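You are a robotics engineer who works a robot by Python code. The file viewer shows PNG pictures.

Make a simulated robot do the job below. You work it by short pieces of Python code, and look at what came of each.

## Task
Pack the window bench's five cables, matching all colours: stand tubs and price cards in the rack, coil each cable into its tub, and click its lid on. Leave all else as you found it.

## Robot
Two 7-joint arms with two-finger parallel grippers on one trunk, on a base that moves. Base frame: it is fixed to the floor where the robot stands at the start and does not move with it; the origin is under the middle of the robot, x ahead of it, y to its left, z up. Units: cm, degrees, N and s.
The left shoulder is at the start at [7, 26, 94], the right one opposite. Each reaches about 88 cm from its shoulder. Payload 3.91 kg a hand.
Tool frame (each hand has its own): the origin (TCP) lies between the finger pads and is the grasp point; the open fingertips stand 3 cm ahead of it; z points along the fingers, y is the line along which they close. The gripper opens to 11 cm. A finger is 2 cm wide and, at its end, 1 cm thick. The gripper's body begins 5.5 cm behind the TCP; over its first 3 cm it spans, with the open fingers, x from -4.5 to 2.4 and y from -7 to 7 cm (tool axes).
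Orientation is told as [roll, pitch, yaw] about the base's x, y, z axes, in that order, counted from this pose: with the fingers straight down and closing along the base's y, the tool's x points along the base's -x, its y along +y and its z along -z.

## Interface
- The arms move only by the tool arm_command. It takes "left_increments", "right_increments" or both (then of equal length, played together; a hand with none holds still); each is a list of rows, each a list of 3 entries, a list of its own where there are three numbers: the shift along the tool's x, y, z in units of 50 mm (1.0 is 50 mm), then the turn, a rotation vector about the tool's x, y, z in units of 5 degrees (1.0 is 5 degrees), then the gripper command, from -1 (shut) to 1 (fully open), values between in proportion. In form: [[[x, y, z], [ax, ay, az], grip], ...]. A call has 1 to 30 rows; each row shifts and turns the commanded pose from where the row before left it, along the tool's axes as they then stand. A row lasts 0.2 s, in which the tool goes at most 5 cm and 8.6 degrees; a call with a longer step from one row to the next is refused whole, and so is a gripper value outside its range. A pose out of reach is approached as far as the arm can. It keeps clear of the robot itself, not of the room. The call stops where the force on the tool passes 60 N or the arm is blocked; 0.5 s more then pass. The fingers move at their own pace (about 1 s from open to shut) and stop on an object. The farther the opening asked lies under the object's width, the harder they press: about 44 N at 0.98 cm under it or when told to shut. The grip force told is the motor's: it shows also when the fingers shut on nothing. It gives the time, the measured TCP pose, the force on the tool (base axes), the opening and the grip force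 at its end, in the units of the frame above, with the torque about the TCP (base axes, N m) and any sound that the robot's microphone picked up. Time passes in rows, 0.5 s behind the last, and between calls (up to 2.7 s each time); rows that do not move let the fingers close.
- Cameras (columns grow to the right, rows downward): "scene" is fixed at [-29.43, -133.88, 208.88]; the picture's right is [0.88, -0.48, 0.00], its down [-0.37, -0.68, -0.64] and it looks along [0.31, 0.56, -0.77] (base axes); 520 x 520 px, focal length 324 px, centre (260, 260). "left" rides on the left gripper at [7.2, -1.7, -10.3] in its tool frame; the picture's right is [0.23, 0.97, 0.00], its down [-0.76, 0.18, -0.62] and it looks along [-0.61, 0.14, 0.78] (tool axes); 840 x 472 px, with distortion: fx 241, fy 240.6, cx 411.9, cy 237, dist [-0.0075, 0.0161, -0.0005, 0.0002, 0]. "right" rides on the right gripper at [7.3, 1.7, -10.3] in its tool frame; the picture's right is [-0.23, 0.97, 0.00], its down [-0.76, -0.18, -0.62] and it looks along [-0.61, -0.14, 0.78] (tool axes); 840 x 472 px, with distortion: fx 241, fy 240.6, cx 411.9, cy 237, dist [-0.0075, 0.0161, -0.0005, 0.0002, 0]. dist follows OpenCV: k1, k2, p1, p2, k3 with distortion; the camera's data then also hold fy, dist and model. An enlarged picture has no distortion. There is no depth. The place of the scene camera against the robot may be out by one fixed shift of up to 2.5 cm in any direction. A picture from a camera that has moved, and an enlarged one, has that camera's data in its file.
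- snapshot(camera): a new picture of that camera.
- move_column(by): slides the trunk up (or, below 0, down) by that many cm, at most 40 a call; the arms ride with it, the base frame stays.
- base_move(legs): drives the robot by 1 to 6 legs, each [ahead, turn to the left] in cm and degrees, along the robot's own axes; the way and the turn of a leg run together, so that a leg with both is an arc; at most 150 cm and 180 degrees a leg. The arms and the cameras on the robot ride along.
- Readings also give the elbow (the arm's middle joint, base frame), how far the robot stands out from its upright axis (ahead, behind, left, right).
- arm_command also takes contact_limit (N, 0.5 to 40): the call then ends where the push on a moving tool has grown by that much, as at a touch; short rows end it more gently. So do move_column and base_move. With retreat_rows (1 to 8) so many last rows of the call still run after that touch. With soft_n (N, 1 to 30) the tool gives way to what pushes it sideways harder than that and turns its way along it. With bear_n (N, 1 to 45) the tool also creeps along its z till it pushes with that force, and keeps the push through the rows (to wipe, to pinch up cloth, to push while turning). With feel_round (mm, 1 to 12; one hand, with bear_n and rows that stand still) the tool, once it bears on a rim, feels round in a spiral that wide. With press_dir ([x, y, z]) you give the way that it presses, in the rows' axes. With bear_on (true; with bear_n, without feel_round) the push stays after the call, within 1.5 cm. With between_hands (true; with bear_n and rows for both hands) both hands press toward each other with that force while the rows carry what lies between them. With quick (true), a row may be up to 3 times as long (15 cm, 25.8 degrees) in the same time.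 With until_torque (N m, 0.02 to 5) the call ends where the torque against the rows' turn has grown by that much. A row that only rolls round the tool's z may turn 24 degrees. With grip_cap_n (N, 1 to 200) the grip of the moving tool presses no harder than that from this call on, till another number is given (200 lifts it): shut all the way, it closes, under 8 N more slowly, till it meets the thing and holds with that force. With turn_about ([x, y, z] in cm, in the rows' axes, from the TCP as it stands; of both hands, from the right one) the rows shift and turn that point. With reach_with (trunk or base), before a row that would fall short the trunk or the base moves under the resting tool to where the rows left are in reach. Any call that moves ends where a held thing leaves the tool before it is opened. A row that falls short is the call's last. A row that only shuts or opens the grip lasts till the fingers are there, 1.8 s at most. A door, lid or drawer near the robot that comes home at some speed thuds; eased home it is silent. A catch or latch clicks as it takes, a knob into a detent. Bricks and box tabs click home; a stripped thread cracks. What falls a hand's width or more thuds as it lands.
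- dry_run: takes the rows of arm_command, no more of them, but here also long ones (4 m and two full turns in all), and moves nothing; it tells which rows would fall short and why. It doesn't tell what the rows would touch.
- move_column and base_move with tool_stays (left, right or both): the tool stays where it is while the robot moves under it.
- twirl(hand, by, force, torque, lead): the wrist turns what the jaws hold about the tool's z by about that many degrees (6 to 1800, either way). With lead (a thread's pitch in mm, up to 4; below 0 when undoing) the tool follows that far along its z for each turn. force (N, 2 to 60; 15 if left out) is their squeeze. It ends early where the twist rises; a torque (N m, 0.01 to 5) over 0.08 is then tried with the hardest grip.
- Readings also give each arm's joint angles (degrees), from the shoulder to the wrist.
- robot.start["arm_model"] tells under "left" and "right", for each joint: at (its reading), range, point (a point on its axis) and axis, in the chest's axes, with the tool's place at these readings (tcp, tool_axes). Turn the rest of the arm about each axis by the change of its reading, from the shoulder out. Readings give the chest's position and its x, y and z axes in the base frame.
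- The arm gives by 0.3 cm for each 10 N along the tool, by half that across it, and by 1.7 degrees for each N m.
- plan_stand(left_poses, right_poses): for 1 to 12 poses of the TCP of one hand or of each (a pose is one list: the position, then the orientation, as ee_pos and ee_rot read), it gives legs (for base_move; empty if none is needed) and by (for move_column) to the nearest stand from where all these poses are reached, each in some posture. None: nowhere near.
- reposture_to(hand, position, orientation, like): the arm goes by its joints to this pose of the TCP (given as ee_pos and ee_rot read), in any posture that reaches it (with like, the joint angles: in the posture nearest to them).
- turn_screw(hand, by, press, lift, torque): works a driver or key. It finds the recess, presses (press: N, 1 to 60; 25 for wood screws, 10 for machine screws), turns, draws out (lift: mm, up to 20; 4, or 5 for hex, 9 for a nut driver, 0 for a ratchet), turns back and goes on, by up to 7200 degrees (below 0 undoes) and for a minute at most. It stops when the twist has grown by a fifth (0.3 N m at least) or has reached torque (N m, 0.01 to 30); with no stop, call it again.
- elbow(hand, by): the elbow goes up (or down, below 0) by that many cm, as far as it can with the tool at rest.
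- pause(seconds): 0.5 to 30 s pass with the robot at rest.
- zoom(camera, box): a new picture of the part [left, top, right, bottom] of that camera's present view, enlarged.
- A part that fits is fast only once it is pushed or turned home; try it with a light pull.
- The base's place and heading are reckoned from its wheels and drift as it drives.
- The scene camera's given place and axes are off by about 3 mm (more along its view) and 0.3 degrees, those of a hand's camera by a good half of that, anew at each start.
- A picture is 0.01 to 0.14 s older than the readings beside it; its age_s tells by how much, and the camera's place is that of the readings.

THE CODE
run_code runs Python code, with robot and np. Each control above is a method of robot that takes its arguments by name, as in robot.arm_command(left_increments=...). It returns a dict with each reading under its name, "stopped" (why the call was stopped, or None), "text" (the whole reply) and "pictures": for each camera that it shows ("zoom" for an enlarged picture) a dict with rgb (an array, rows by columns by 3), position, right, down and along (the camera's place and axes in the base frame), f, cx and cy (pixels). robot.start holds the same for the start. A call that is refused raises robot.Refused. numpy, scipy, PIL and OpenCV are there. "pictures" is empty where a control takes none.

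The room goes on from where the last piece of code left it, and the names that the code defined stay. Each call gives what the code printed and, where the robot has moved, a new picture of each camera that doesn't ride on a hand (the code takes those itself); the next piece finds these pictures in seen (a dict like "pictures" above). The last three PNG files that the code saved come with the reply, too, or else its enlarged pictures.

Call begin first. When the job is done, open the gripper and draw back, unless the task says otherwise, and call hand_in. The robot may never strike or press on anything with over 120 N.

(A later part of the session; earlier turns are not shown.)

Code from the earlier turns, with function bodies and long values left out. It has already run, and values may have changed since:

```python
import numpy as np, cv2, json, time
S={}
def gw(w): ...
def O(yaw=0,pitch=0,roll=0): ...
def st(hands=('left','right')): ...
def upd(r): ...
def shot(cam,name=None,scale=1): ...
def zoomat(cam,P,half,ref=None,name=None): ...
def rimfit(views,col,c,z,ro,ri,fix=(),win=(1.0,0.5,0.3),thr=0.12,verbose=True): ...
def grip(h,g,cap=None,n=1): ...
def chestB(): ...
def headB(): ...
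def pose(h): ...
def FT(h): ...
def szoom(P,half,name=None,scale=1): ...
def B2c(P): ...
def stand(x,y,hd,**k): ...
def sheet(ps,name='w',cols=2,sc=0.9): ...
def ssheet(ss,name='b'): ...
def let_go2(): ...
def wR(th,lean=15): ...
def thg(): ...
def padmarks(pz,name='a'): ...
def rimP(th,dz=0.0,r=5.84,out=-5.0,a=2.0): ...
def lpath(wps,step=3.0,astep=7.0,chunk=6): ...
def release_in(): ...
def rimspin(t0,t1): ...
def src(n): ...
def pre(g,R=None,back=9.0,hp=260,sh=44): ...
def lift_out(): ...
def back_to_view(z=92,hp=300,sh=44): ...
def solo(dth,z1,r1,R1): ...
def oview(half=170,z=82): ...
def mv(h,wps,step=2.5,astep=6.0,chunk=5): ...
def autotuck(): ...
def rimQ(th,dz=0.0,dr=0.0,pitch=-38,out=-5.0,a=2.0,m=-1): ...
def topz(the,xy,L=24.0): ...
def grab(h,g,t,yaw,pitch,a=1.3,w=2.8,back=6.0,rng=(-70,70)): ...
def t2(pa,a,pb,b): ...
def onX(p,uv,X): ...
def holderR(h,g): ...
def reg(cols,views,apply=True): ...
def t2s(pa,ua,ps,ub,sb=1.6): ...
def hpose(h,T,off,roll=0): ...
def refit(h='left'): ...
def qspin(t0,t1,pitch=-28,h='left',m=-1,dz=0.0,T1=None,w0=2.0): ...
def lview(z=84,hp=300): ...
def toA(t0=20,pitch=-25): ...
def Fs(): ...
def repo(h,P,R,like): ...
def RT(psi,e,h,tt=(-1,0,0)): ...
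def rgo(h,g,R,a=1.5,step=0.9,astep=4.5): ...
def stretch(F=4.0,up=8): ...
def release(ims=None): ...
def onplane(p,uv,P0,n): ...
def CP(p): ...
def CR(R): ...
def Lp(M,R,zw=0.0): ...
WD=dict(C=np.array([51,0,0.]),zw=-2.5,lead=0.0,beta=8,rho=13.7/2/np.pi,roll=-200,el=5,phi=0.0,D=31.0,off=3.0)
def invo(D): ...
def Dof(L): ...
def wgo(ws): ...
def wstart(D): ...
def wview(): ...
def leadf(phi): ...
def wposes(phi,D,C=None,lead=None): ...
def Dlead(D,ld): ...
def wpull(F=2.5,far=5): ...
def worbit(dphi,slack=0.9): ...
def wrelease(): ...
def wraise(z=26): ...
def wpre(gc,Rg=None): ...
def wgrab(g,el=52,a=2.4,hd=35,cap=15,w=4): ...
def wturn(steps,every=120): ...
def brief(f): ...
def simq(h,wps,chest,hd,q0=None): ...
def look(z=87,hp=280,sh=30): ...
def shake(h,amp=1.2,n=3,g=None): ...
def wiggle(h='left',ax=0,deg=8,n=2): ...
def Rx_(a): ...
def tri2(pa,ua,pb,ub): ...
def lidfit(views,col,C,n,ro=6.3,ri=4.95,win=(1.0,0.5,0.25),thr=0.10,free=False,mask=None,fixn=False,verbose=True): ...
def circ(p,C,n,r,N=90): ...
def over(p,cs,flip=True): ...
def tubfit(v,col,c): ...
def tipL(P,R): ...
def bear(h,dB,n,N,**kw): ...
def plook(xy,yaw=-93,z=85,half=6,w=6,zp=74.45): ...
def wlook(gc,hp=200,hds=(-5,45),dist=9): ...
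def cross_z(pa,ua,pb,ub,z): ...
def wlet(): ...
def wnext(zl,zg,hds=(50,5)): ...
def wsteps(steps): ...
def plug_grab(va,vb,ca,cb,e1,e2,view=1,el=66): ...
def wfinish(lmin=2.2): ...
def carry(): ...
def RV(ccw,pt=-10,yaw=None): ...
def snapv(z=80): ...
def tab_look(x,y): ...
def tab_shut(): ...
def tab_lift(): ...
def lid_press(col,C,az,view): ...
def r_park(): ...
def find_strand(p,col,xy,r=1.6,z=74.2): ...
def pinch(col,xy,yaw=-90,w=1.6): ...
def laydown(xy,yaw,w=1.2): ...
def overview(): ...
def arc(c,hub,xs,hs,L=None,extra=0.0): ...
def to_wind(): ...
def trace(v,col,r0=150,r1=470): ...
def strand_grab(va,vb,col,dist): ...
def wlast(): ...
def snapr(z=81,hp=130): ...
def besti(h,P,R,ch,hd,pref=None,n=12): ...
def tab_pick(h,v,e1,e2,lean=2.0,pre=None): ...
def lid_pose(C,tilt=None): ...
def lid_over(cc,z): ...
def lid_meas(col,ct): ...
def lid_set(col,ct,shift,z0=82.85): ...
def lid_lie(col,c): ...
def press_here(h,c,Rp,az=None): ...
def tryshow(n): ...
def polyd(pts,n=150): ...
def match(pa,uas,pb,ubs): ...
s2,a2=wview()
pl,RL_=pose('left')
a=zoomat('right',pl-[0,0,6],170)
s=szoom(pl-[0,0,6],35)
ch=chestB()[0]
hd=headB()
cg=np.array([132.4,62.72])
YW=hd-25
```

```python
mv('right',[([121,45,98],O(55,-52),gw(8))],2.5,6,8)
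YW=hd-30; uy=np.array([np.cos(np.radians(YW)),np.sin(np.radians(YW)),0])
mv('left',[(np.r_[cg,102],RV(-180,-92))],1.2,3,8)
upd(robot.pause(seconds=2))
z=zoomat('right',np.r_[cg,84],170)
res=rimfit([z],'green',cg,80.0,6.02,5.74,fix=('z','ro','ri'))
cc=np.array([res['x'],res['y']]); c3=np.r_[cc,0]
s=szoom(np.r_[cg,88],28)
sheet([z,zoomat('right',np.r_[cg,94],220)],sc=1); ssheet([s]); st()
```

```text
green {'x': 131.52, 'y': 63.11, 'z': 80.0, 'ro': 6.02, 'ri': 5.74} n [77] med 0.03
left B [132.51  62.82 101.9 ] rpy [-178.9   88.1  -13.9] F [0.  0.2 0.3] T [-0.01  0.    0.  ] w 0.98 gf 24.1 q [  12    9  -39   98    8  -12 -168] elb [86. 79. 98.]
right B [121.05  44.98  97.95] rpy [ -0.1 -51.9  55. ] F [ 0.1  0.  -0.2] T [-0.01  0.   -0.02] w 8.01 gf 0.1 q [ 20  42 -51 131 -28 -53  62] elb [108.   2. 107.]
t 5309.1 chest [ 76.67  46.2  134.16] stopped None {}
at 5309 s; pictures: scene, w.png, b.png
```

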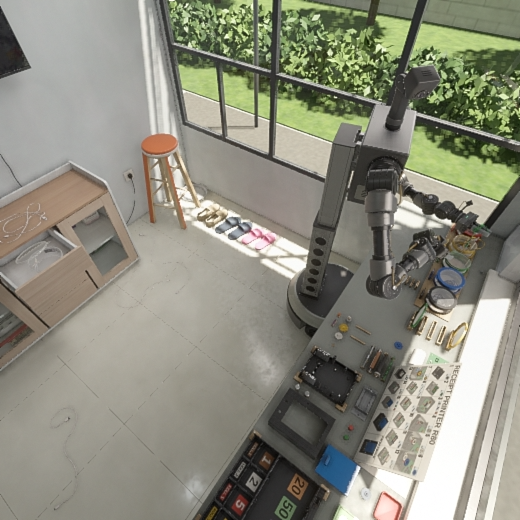

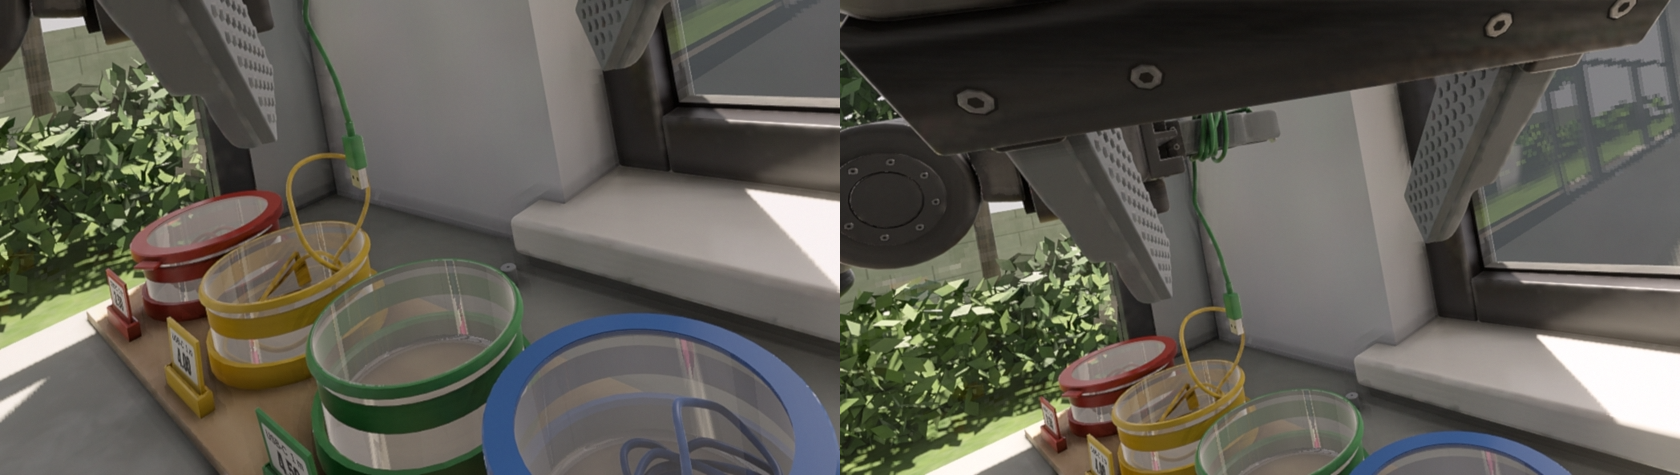

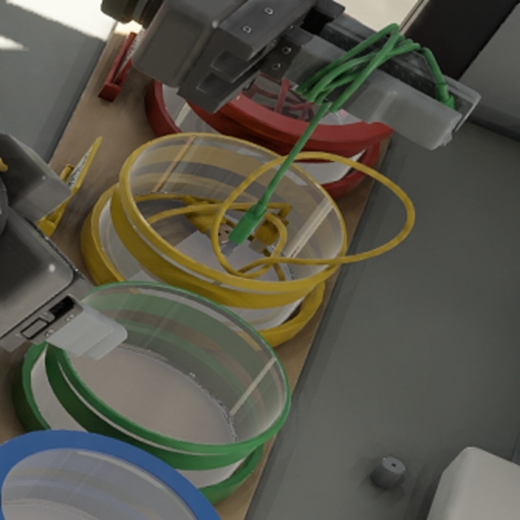

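```python
print(brief(t2s))
print(t2s(z,(362,187),s,(230,247),sb=1.0))
zl=zoomat('left',np.r_[cc,86],300)
sheet([zl,shot('left')],sc=1)
```

```text
ray pa unshow () 0 sub () () ->('o1', 'd1'); ray ps unshow sb False () 0 sub () () ->('o2', 'd2'); np linalg lstsq np c_ neg sub - None ('rcond',) () 0 sub ->('t', 'o1'); 0 sub * + ->('A', 'o2'); 1 sub * + ->B; print A round 2 () gap np linalg norm - () round 2 () () A RET
[130.76  64.85  87.18] gap 0.57
[130.76  64.85  87.18]
at 5309 s; pictures: w.png
```

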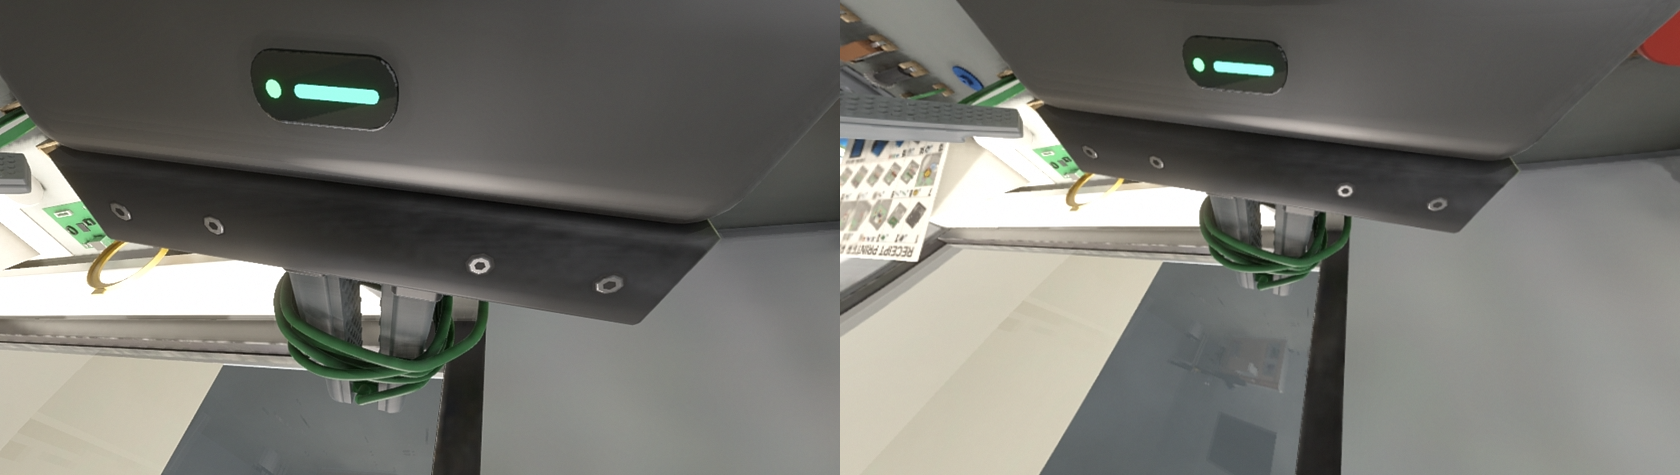

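```python
ims=[];ss=[]
YW=hd-27
mv('left',[([131.0,60.8,99],RV(-180,-91))],0.6,3,8)
mv('left',[([131.0,60.8,90.8],RV(-180,-88))],0.7,3,12)
snapv(83)
mv('left',[([131.4,62.0,88.3],RV(-180,-70))],0.5,2.5,12)
snapv(81)
mv('left',[([131.4,62.7,86.3],RV(-180,-50))],0.5,2.5,12)
snapv(81)
sheet(ims,sc=1); ssheet(ss); print(FT('left'))
```

```text
(array([-0.24, -1.11, -0.6 ]), array([0.01, 0.  , 0.01]))
at 5321 s; pictures: scene, w.png, b.png
```

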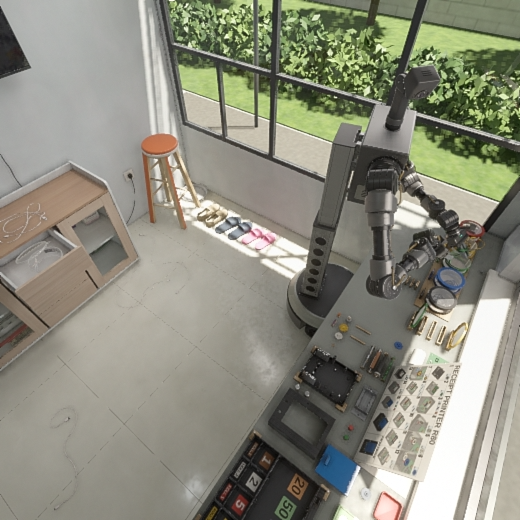

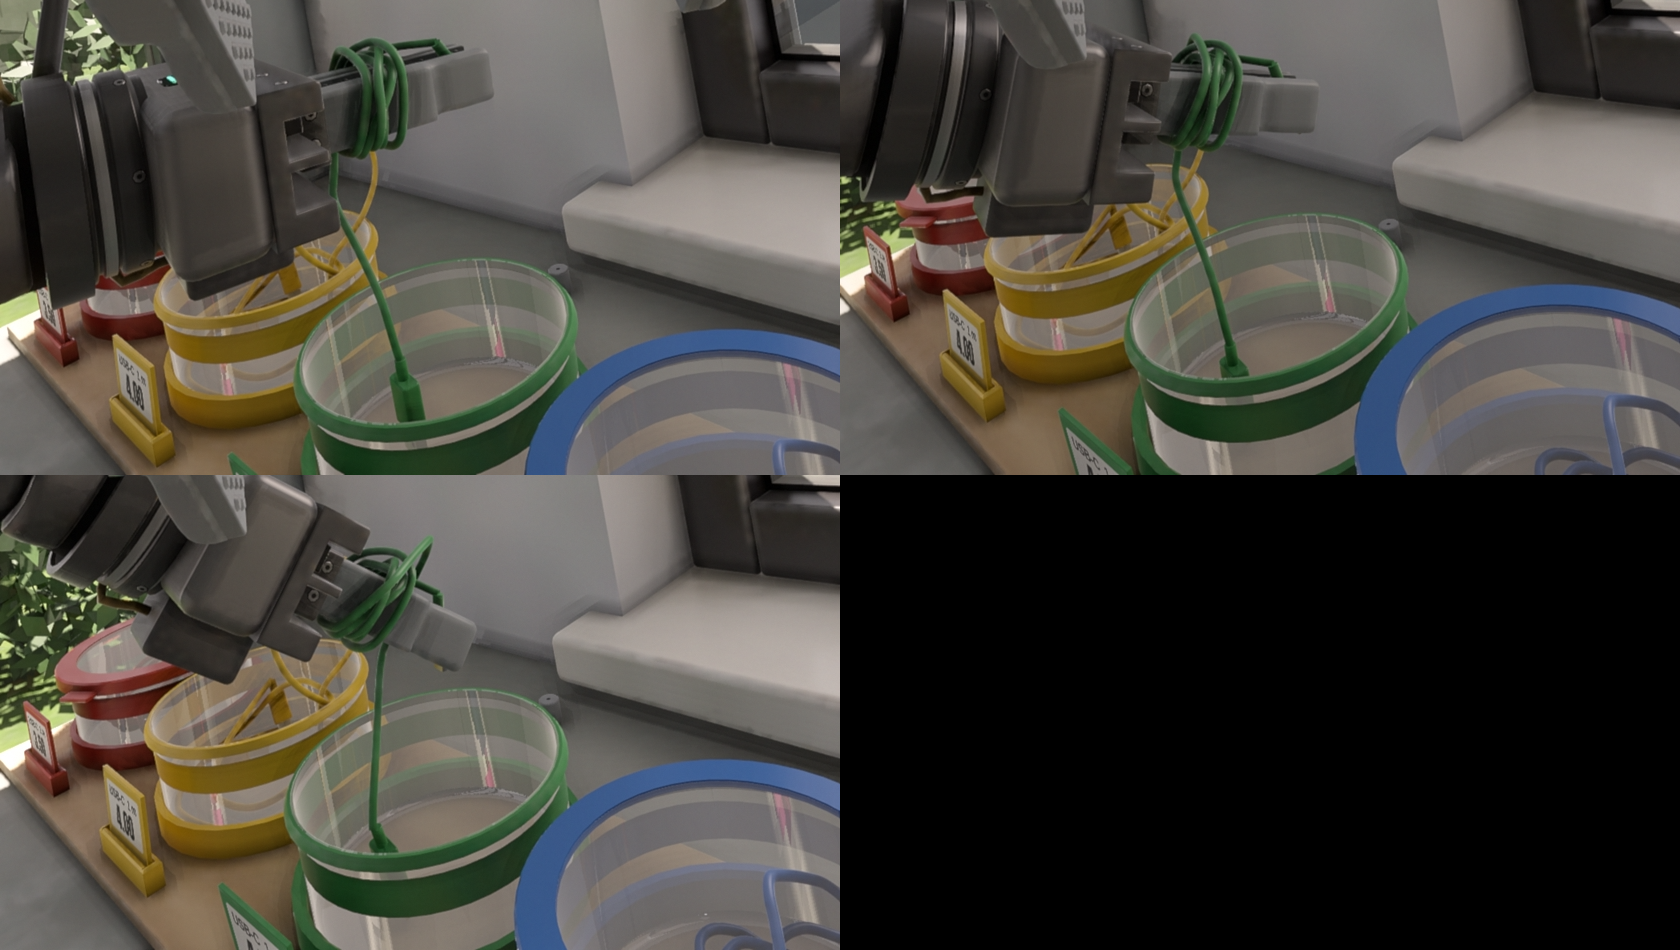

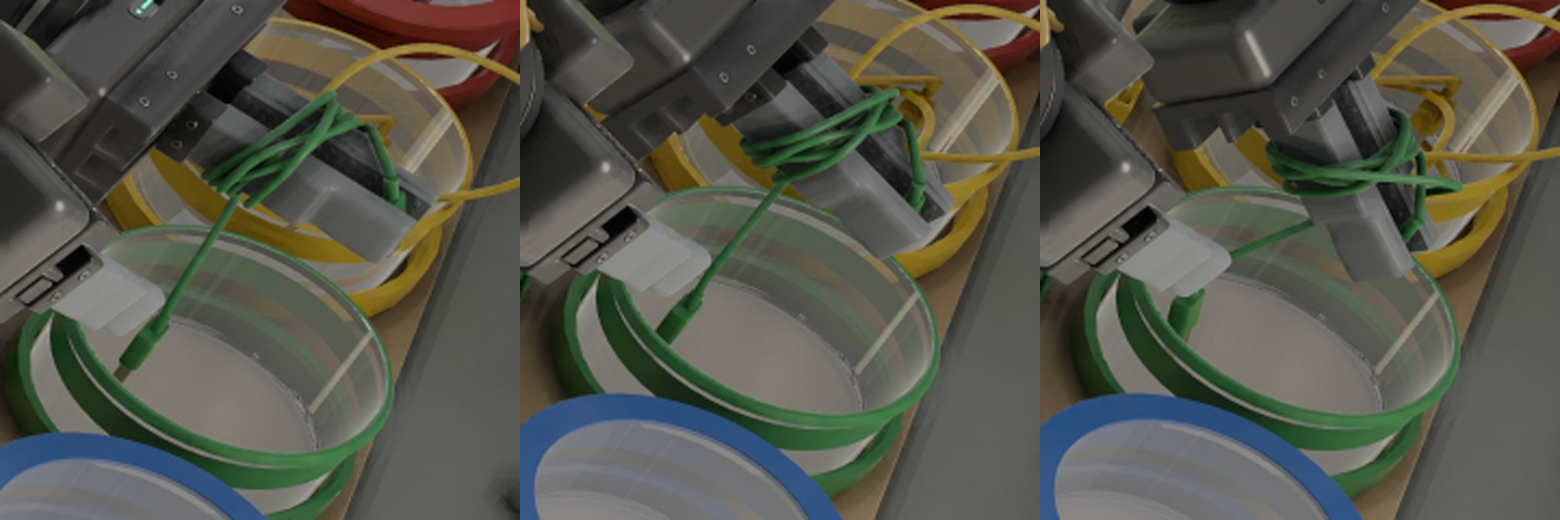

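```python
ims=[];ss=[]
mv('left',[([131.2,62.7,85.2],RV(-180,-32))],0.5,2.5,12)
snapv(81)
mv('left',[([131.0,62.8,84.0],RV(-180,-17))],0.5,2.5,12)
snapv(80)
ims.append(zoomat('left',np.r_[cc,80],200))
sheet(ims,sc=1); ssheet(ss); print(FT('left')); st()
```

```text
(array([-0.36, -0.26, -0.4 ]), array([-0.03,  0.01,  0.01]))
left B [131.01  62.88  84.  ] rpy [  0.   17.  167.9] F [-0.4 -0.3 -0.4] T [-0.03  0.01  0.01] w 0.98 gf 24.2 q [  28   -5  -25   70  -38  -77 -143] elb [ 98.  73. 102.]
right B [121.05  44.98  97.95] rpy [ -0.1 -51.9  55. ] F [0.5 0.4 0.4] T [ 0.01 -0.03  0.02] w 8.01 gf 0.1 q [ 20  42 -51 131 -28 -53  62] elb [108.   2. 107.]
t 5328.3 chest [ 76.7   46.08 134.16] stopped None {}
at 5330 s; pictures: scene, w.png, b.png
```

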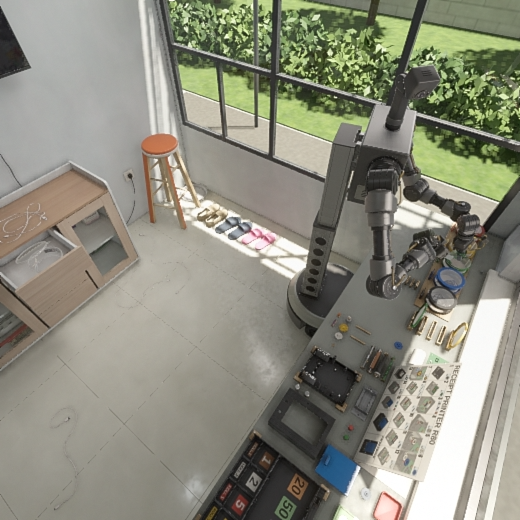

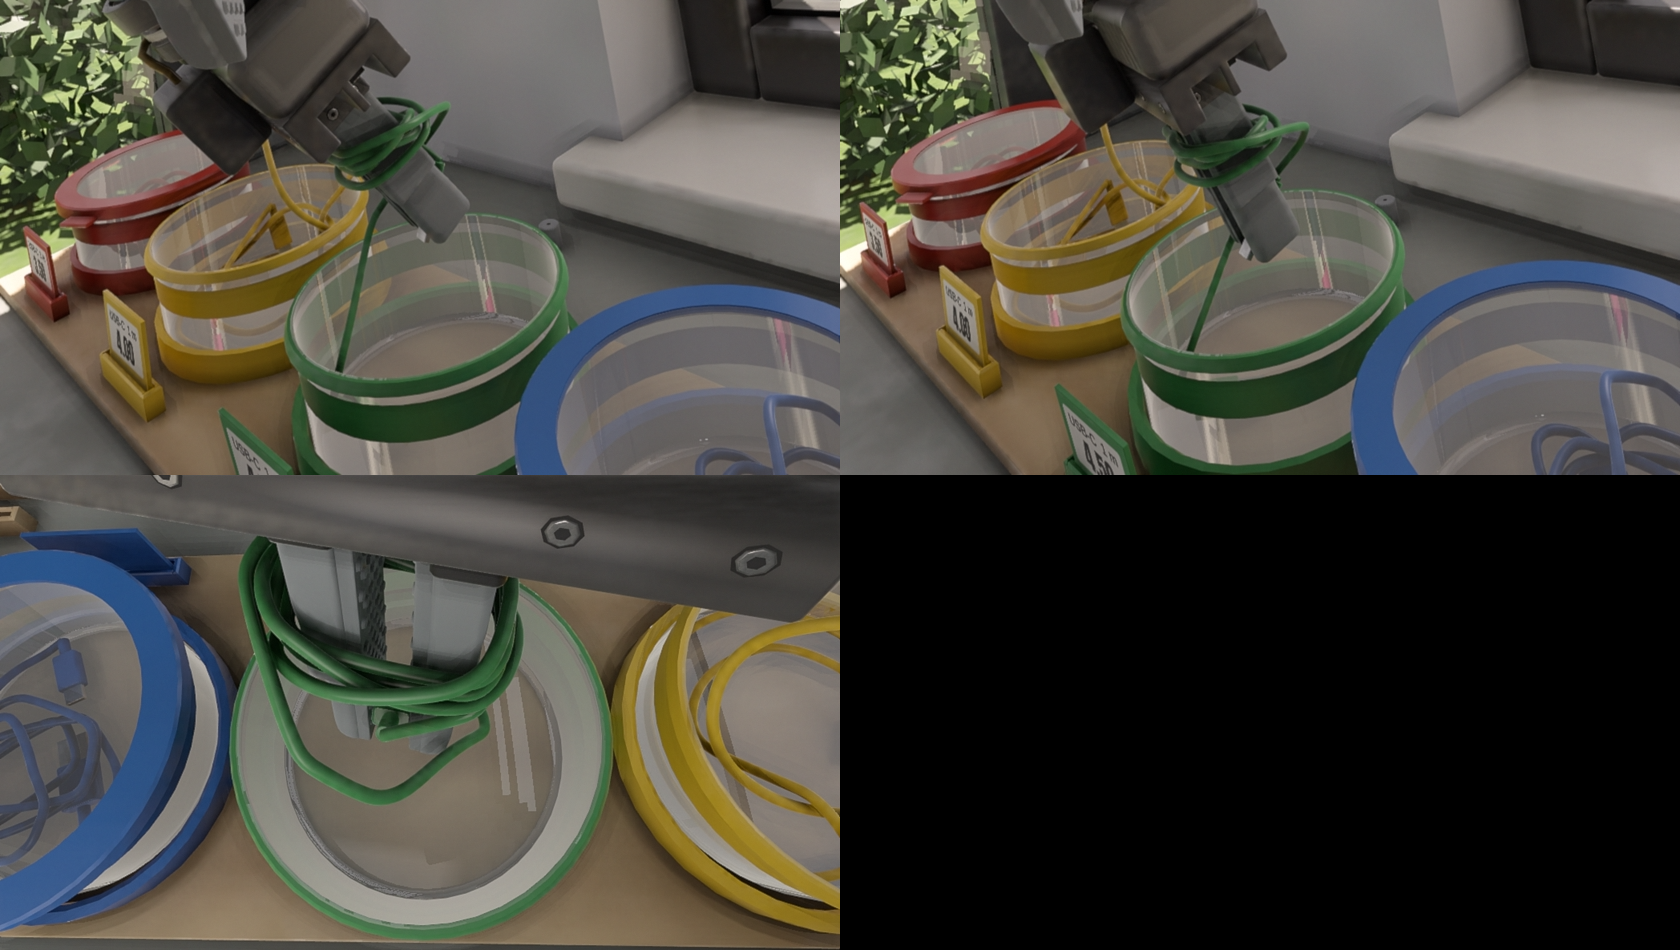

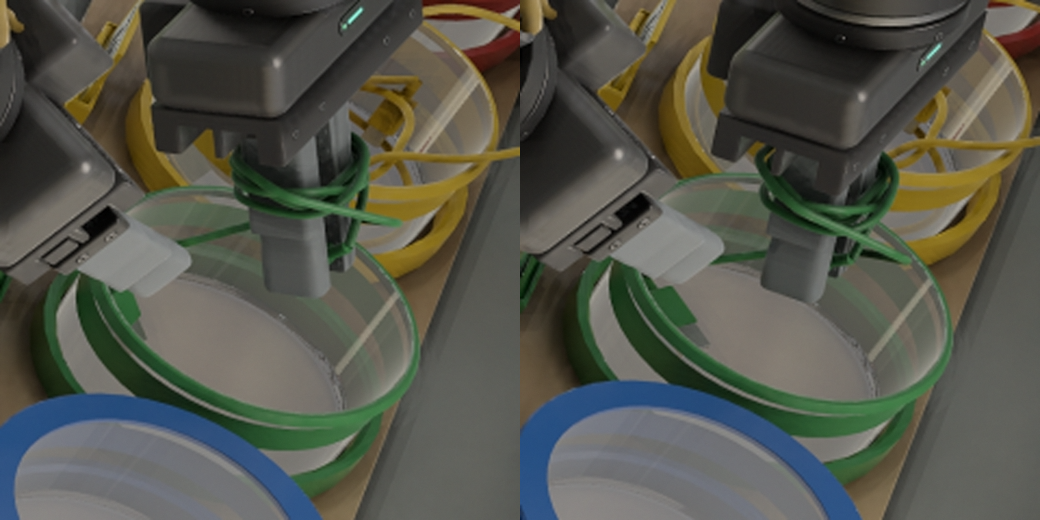

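```python
ims=[];ss=[]
mv('left',[([131.0,63.0,82.5],RV(-180,-12))],0.4,2.5,12)
snapv(80)
grip('left',gw(1.9),n=2); upd(robot.pause(seconds=1))
snapv(80); ims.append(zoomat('left',np.r_[cc,80],200))
grip('left',-1,cap=6,n=3); upd(robot.pause(seconds=1)); print(S['left_gripper_width'])
snapv(80); ims.append(zoomat('left',np.r_[cc,80],200))
sheet(ims[1:],sc=1); ssheet(ss)
```

```text
1.0
at 5344 s; pictures: scene, w.png, b.png
```

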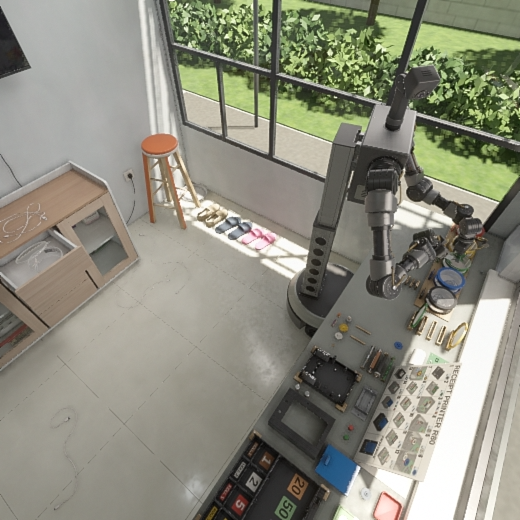

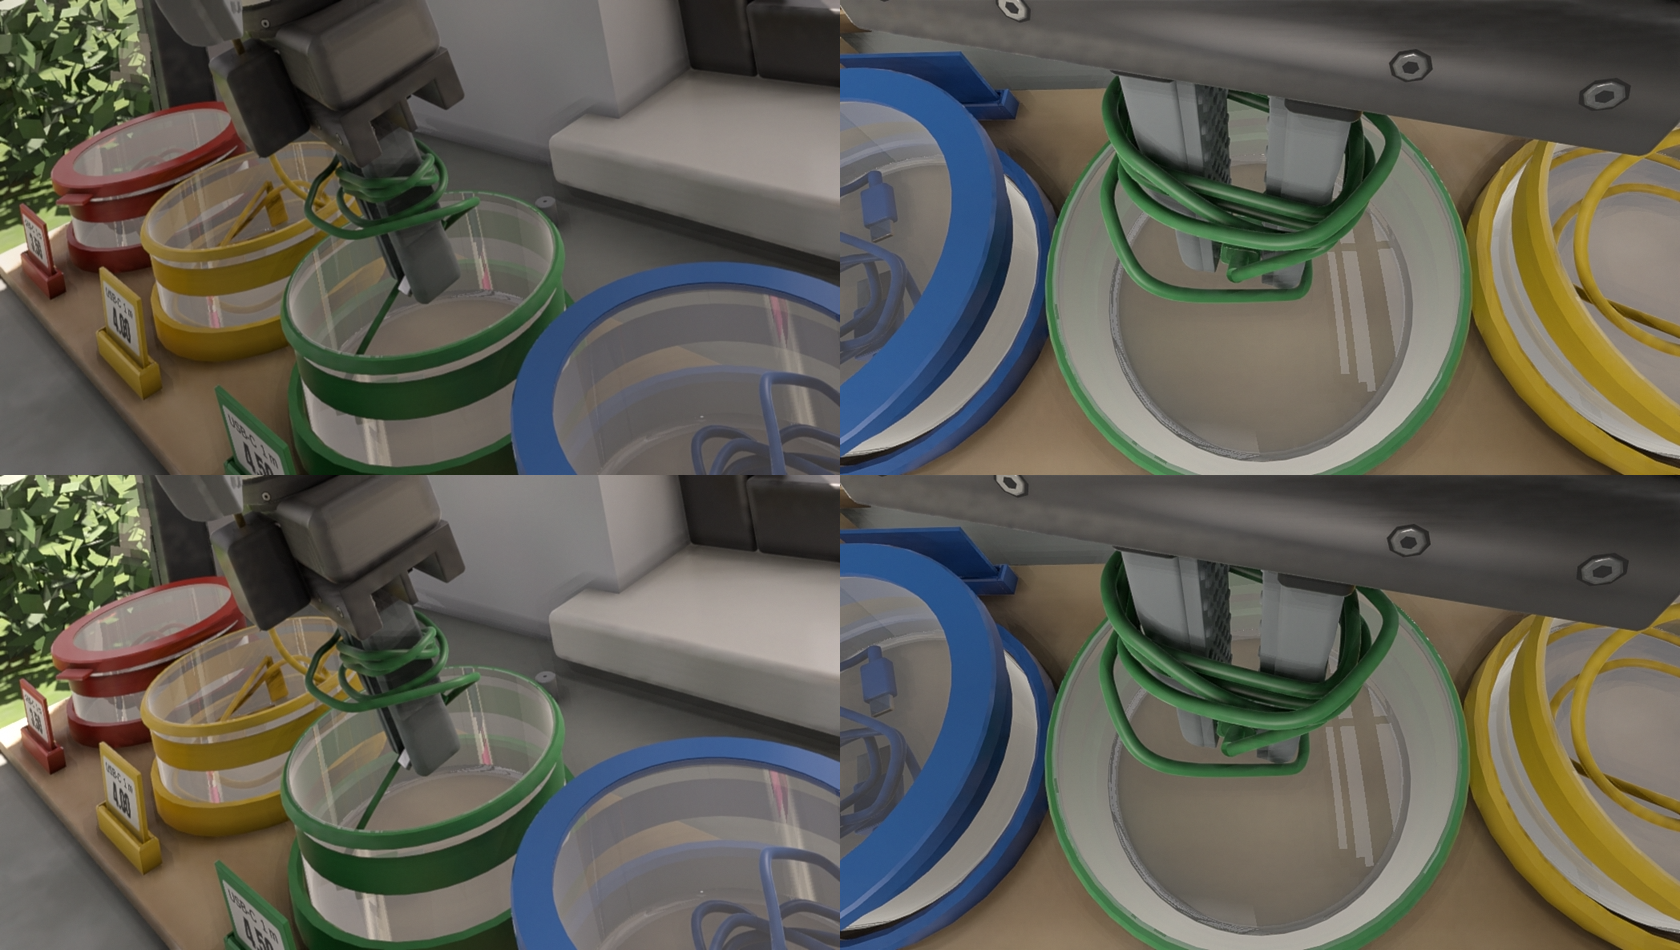

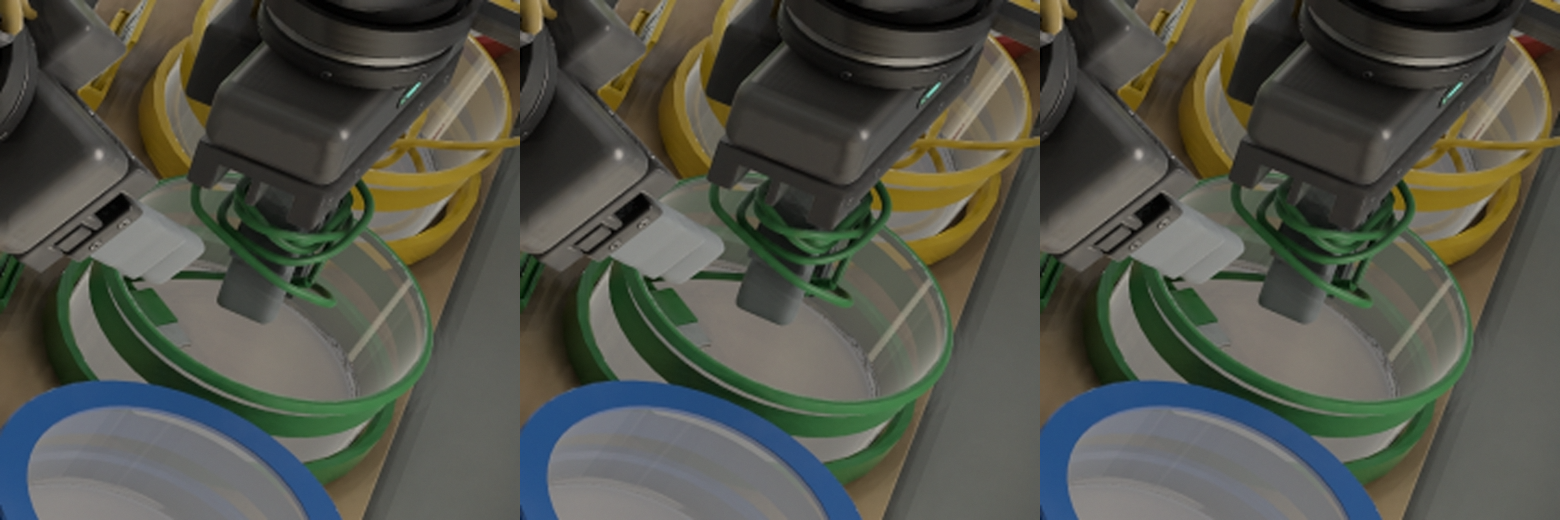

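```python
ims=[];ss=[]
grip('left',gw(2.3),cap=25,n=4); print(S['left_gripper_width'],S['left_grip_force'] if 'left_grip_force' in S else '')
ims.append(zoomat('left',np.r_[cc,80],200))
grip('left',gw(1.35),n=3); print(S['left_gripper_width'])
wiggle('left',2,8,2); upd(robot.pause(seconds=0.5))
ims.append(zoomat('left',np.r_[cc,80],200)); snapv(80)
sheet(ims,sc=1); ssheet(ss)
```

```text
1.29 
1.16
at 5356 s; pictures: scene, w.png, b.png
```

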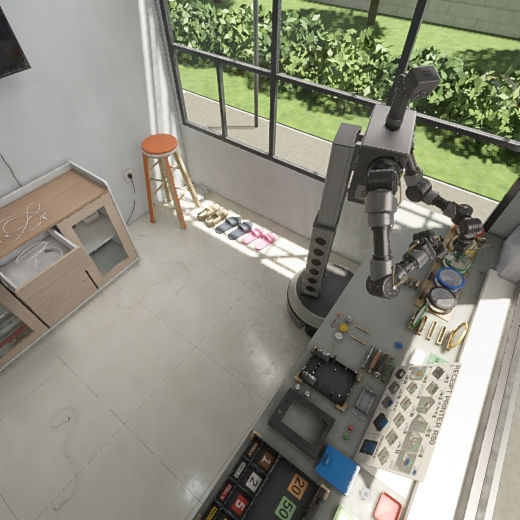

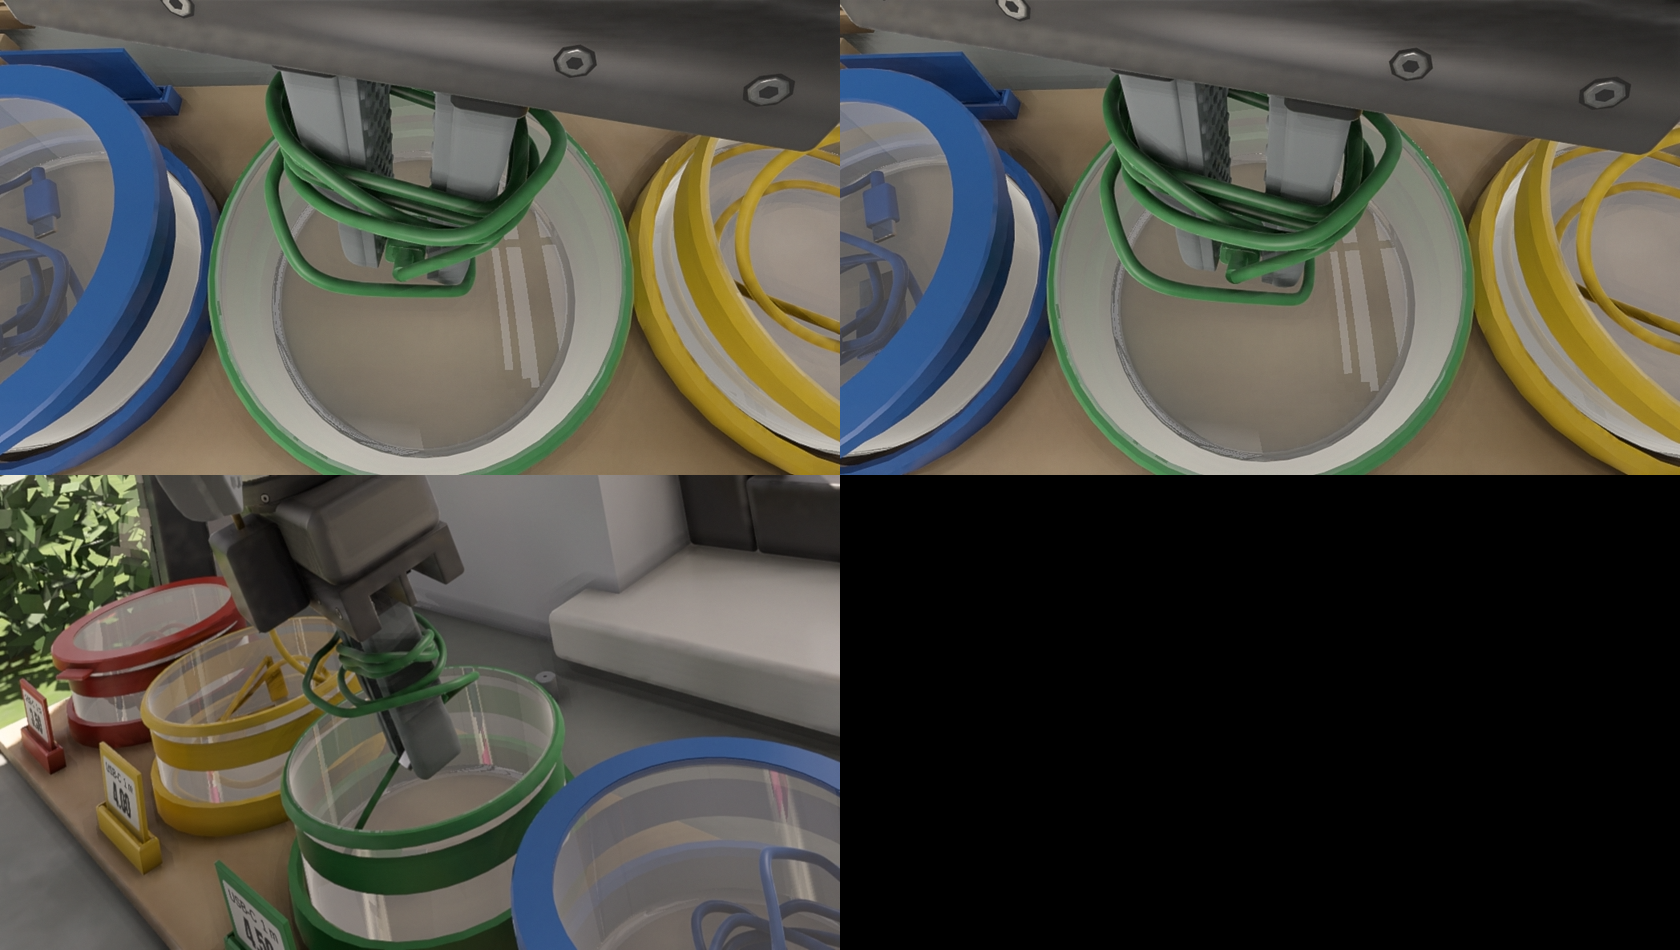

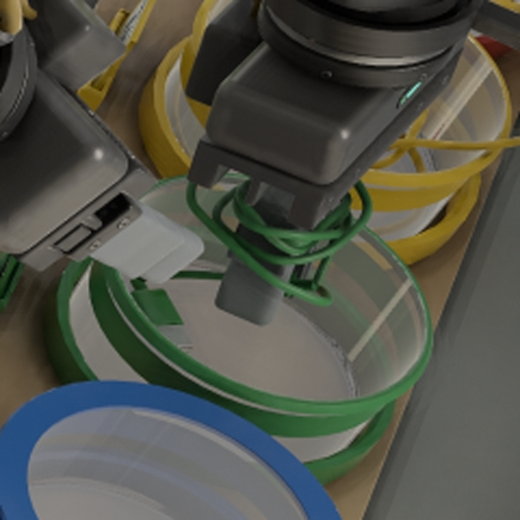

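```python
ims=[];ss=[]
for i in range(4):
    grip('left',gw(3.0),cap=50,n=3); w1=S['left_gripper_width']
    wiggle('left',2,7,1); w2=S['left_gripper_width']
    grip('left',gw(0.9),cap=15,n=3); w3=S['left_gripper_width']
    wiggle('left',2,7,1)
    print(w1,w2,w3)
    if w2>1.8: break
ims.append(zoomat('left',np.r_[cc,80],200)); snapv(80)
sheet(ims,sc=1); ssheet(ss)
```

```text
1.24 1.24 1.02
1.26 1.27 1.02
1.25 1.27 0.98
1.31 1.32 0.97
at 5396 s; pictures: scene, w.png, b.png
```

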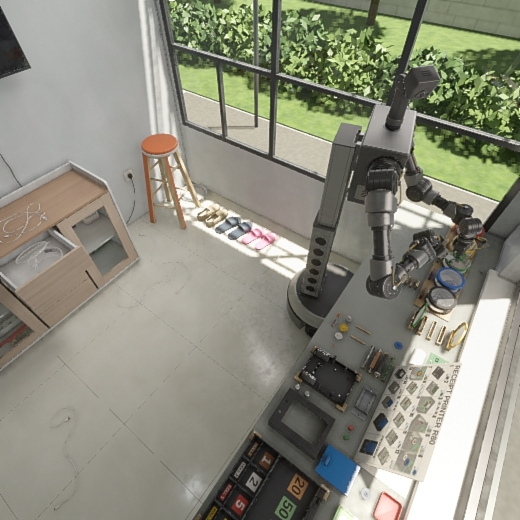

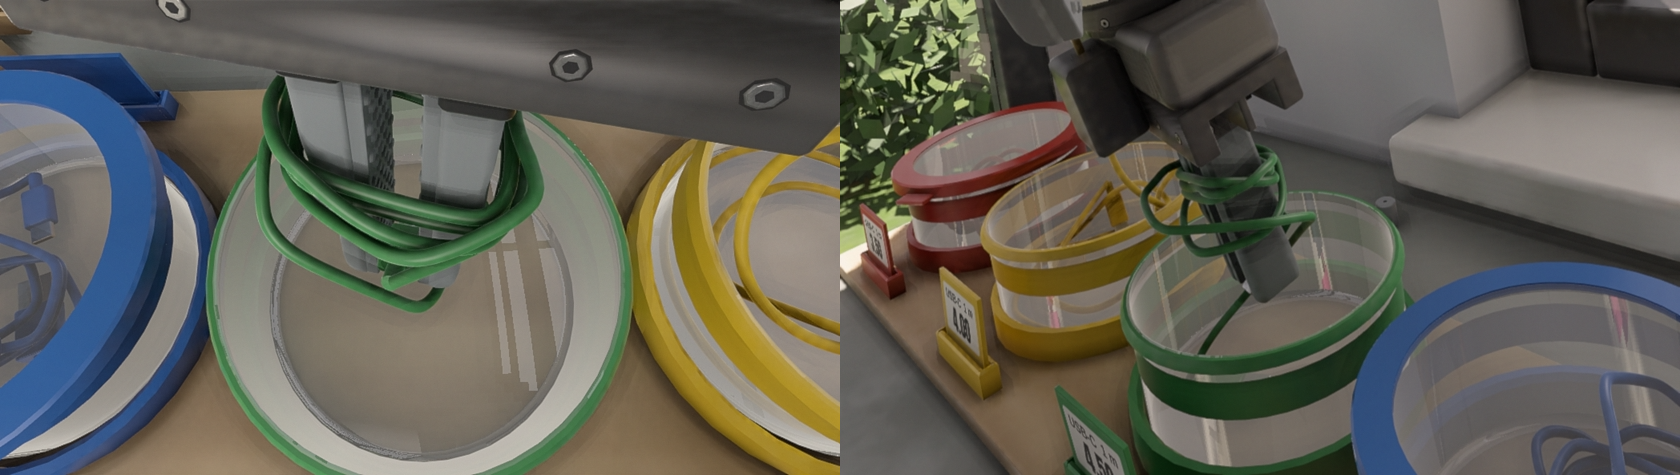

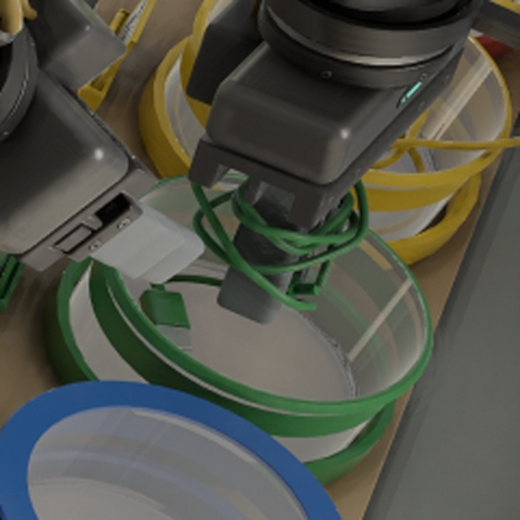

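```python
ims=[];ss=[]
pl,RL_=pose('left')
ims.append(zoomat('left',pl+1.5*RL_[:,2]+RL_[:,0],90)); ims.append(zoomat('right',pl,55))
for i in range(5):
    grip('left',gw(3.0),cap=50,n=2); w1=S['left_gripper_width']
    wiggle('left',1,5,1); w2=S['left_gripper_width']
    grip('left',-1,cap=30,n=2); w3=S['left_gripper_width']
    wiggle('left',1,5,1)
    print(w1,w2,w3)
    if w3<0.5: break
pl,RL_=pose('left')
ims.append(zoomat('left',pl+1.5*RL_[:,2]+RL_[:,0],90)); ims.append(zoomat('right',pl,55))
sheet(ims,sc=1); ssheet([szoom(pl,14)])
```

```text
1.29 1.3 0.98
1.34 1.35 0.98
1.33 1.35 0.98
1.33 1.33 0.97
1.33 1.33 0.96
at 5450 s; pictures: scene, w.png, b.png
```

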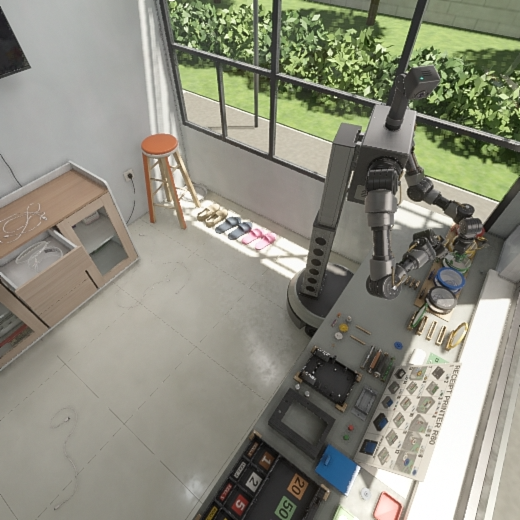

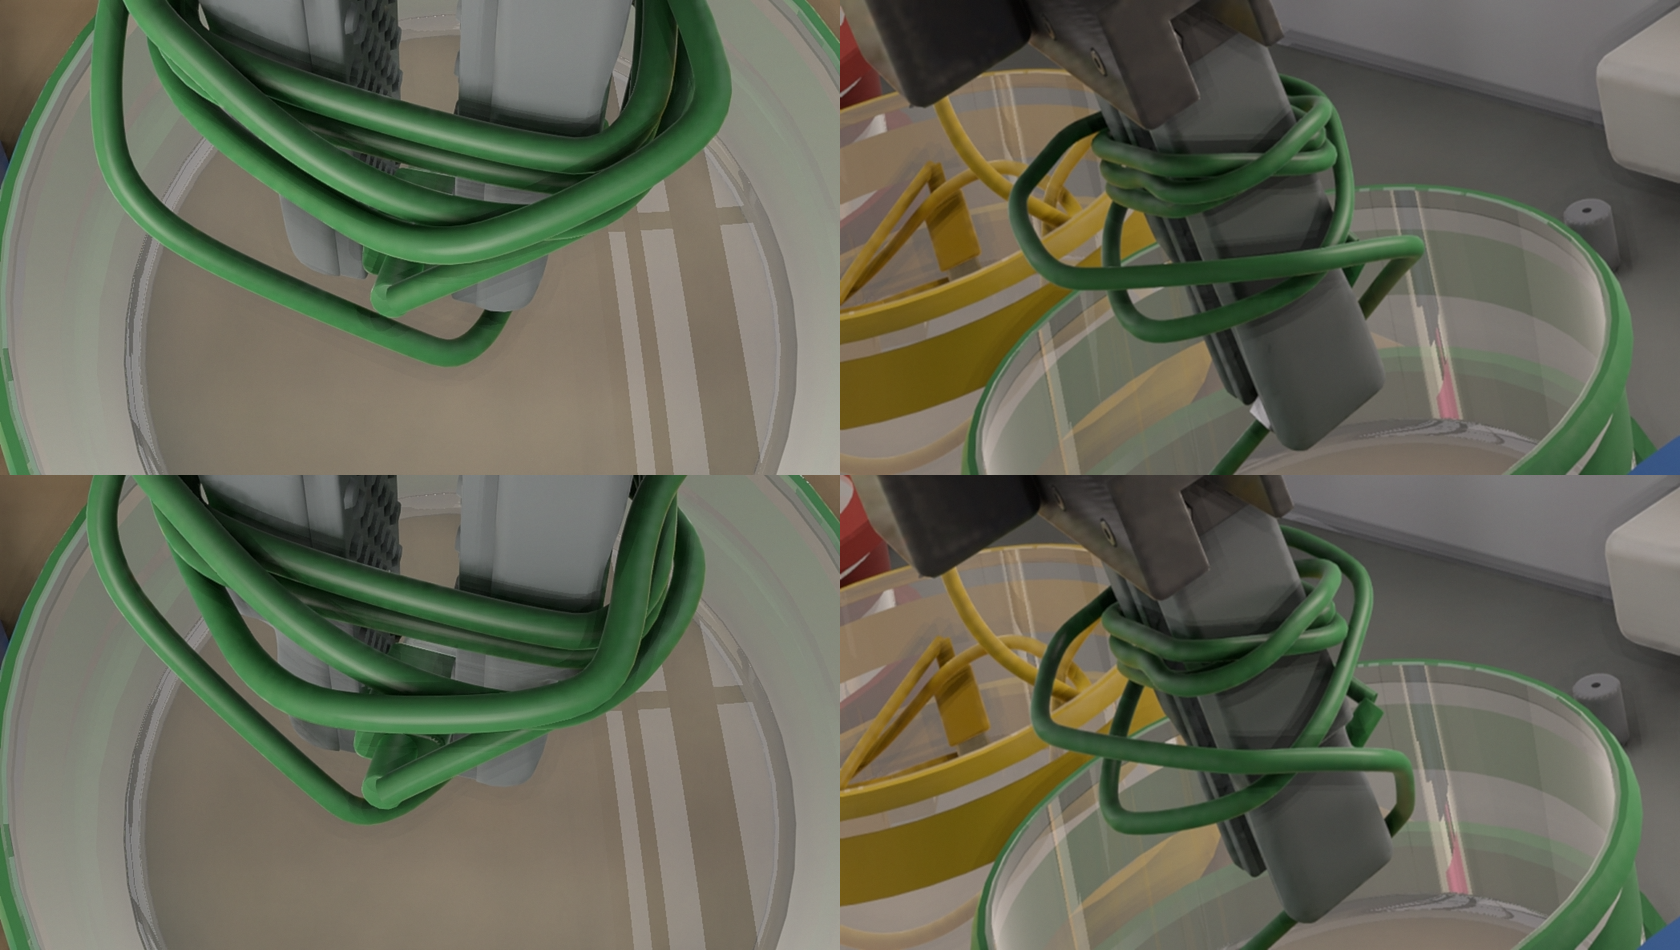

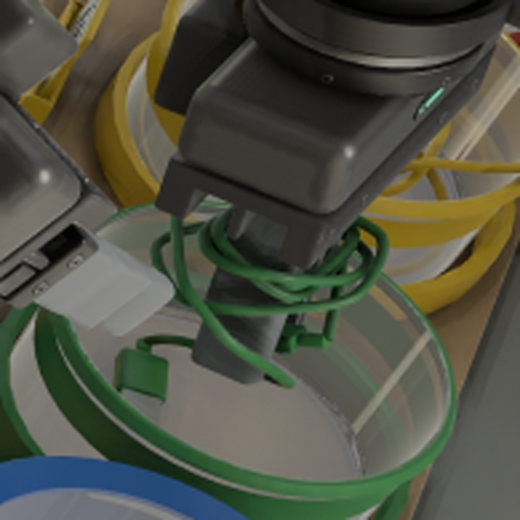

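```python
print(brief(shake))
ims=[]
for i in range(10):
    grip('left',gw(3.0),cap=60,n=1); w1=S['left_gripper_width']
    wiggle('left',[1,2,0][i%3],5,1)
    grip('left',-1,cap=40,n=1); w3=S['left_gripper_width']
    print(w1,w3,end=' | ')
    if w3<0.5: break
    wiggle('left',[2,0,1][i%3],5,1)
pl,RL_=pose('left')
ims.append(zoomat('left',pl+1.5*RL_[:,2]+RL_[:,0],90)); ims.append(zoomat('right',pl,55))
sheet(ims,sc=1); ssheet([szoom(pl,14)])
```

```text
g G h sub g ->g; ->rows; range n () ->('i', 'rows'); 0 0 amp neg 5 / (0, 0, 0) g 0 0 amp 5 / (0, 0, 0) g += ->rows; rows (0, 0, 0) (0, 0, 0) g += ->rows; upd robot arm_command () h _increments + rows () () ->('r', 'g'); G h =[]; EST pop h None () warn r () r RET
1.29 0.95 | 1.24 0.97 | 1.24 0.97 | 1.24 0.96 | 1.26 0.96 | 1.23 0.94 | 1.24 0.97 | 1.26 0.94 | 1.25 0.95 | 1.24 0.95 |
at 5542 s; pictures: scene, w.png, b.png
```

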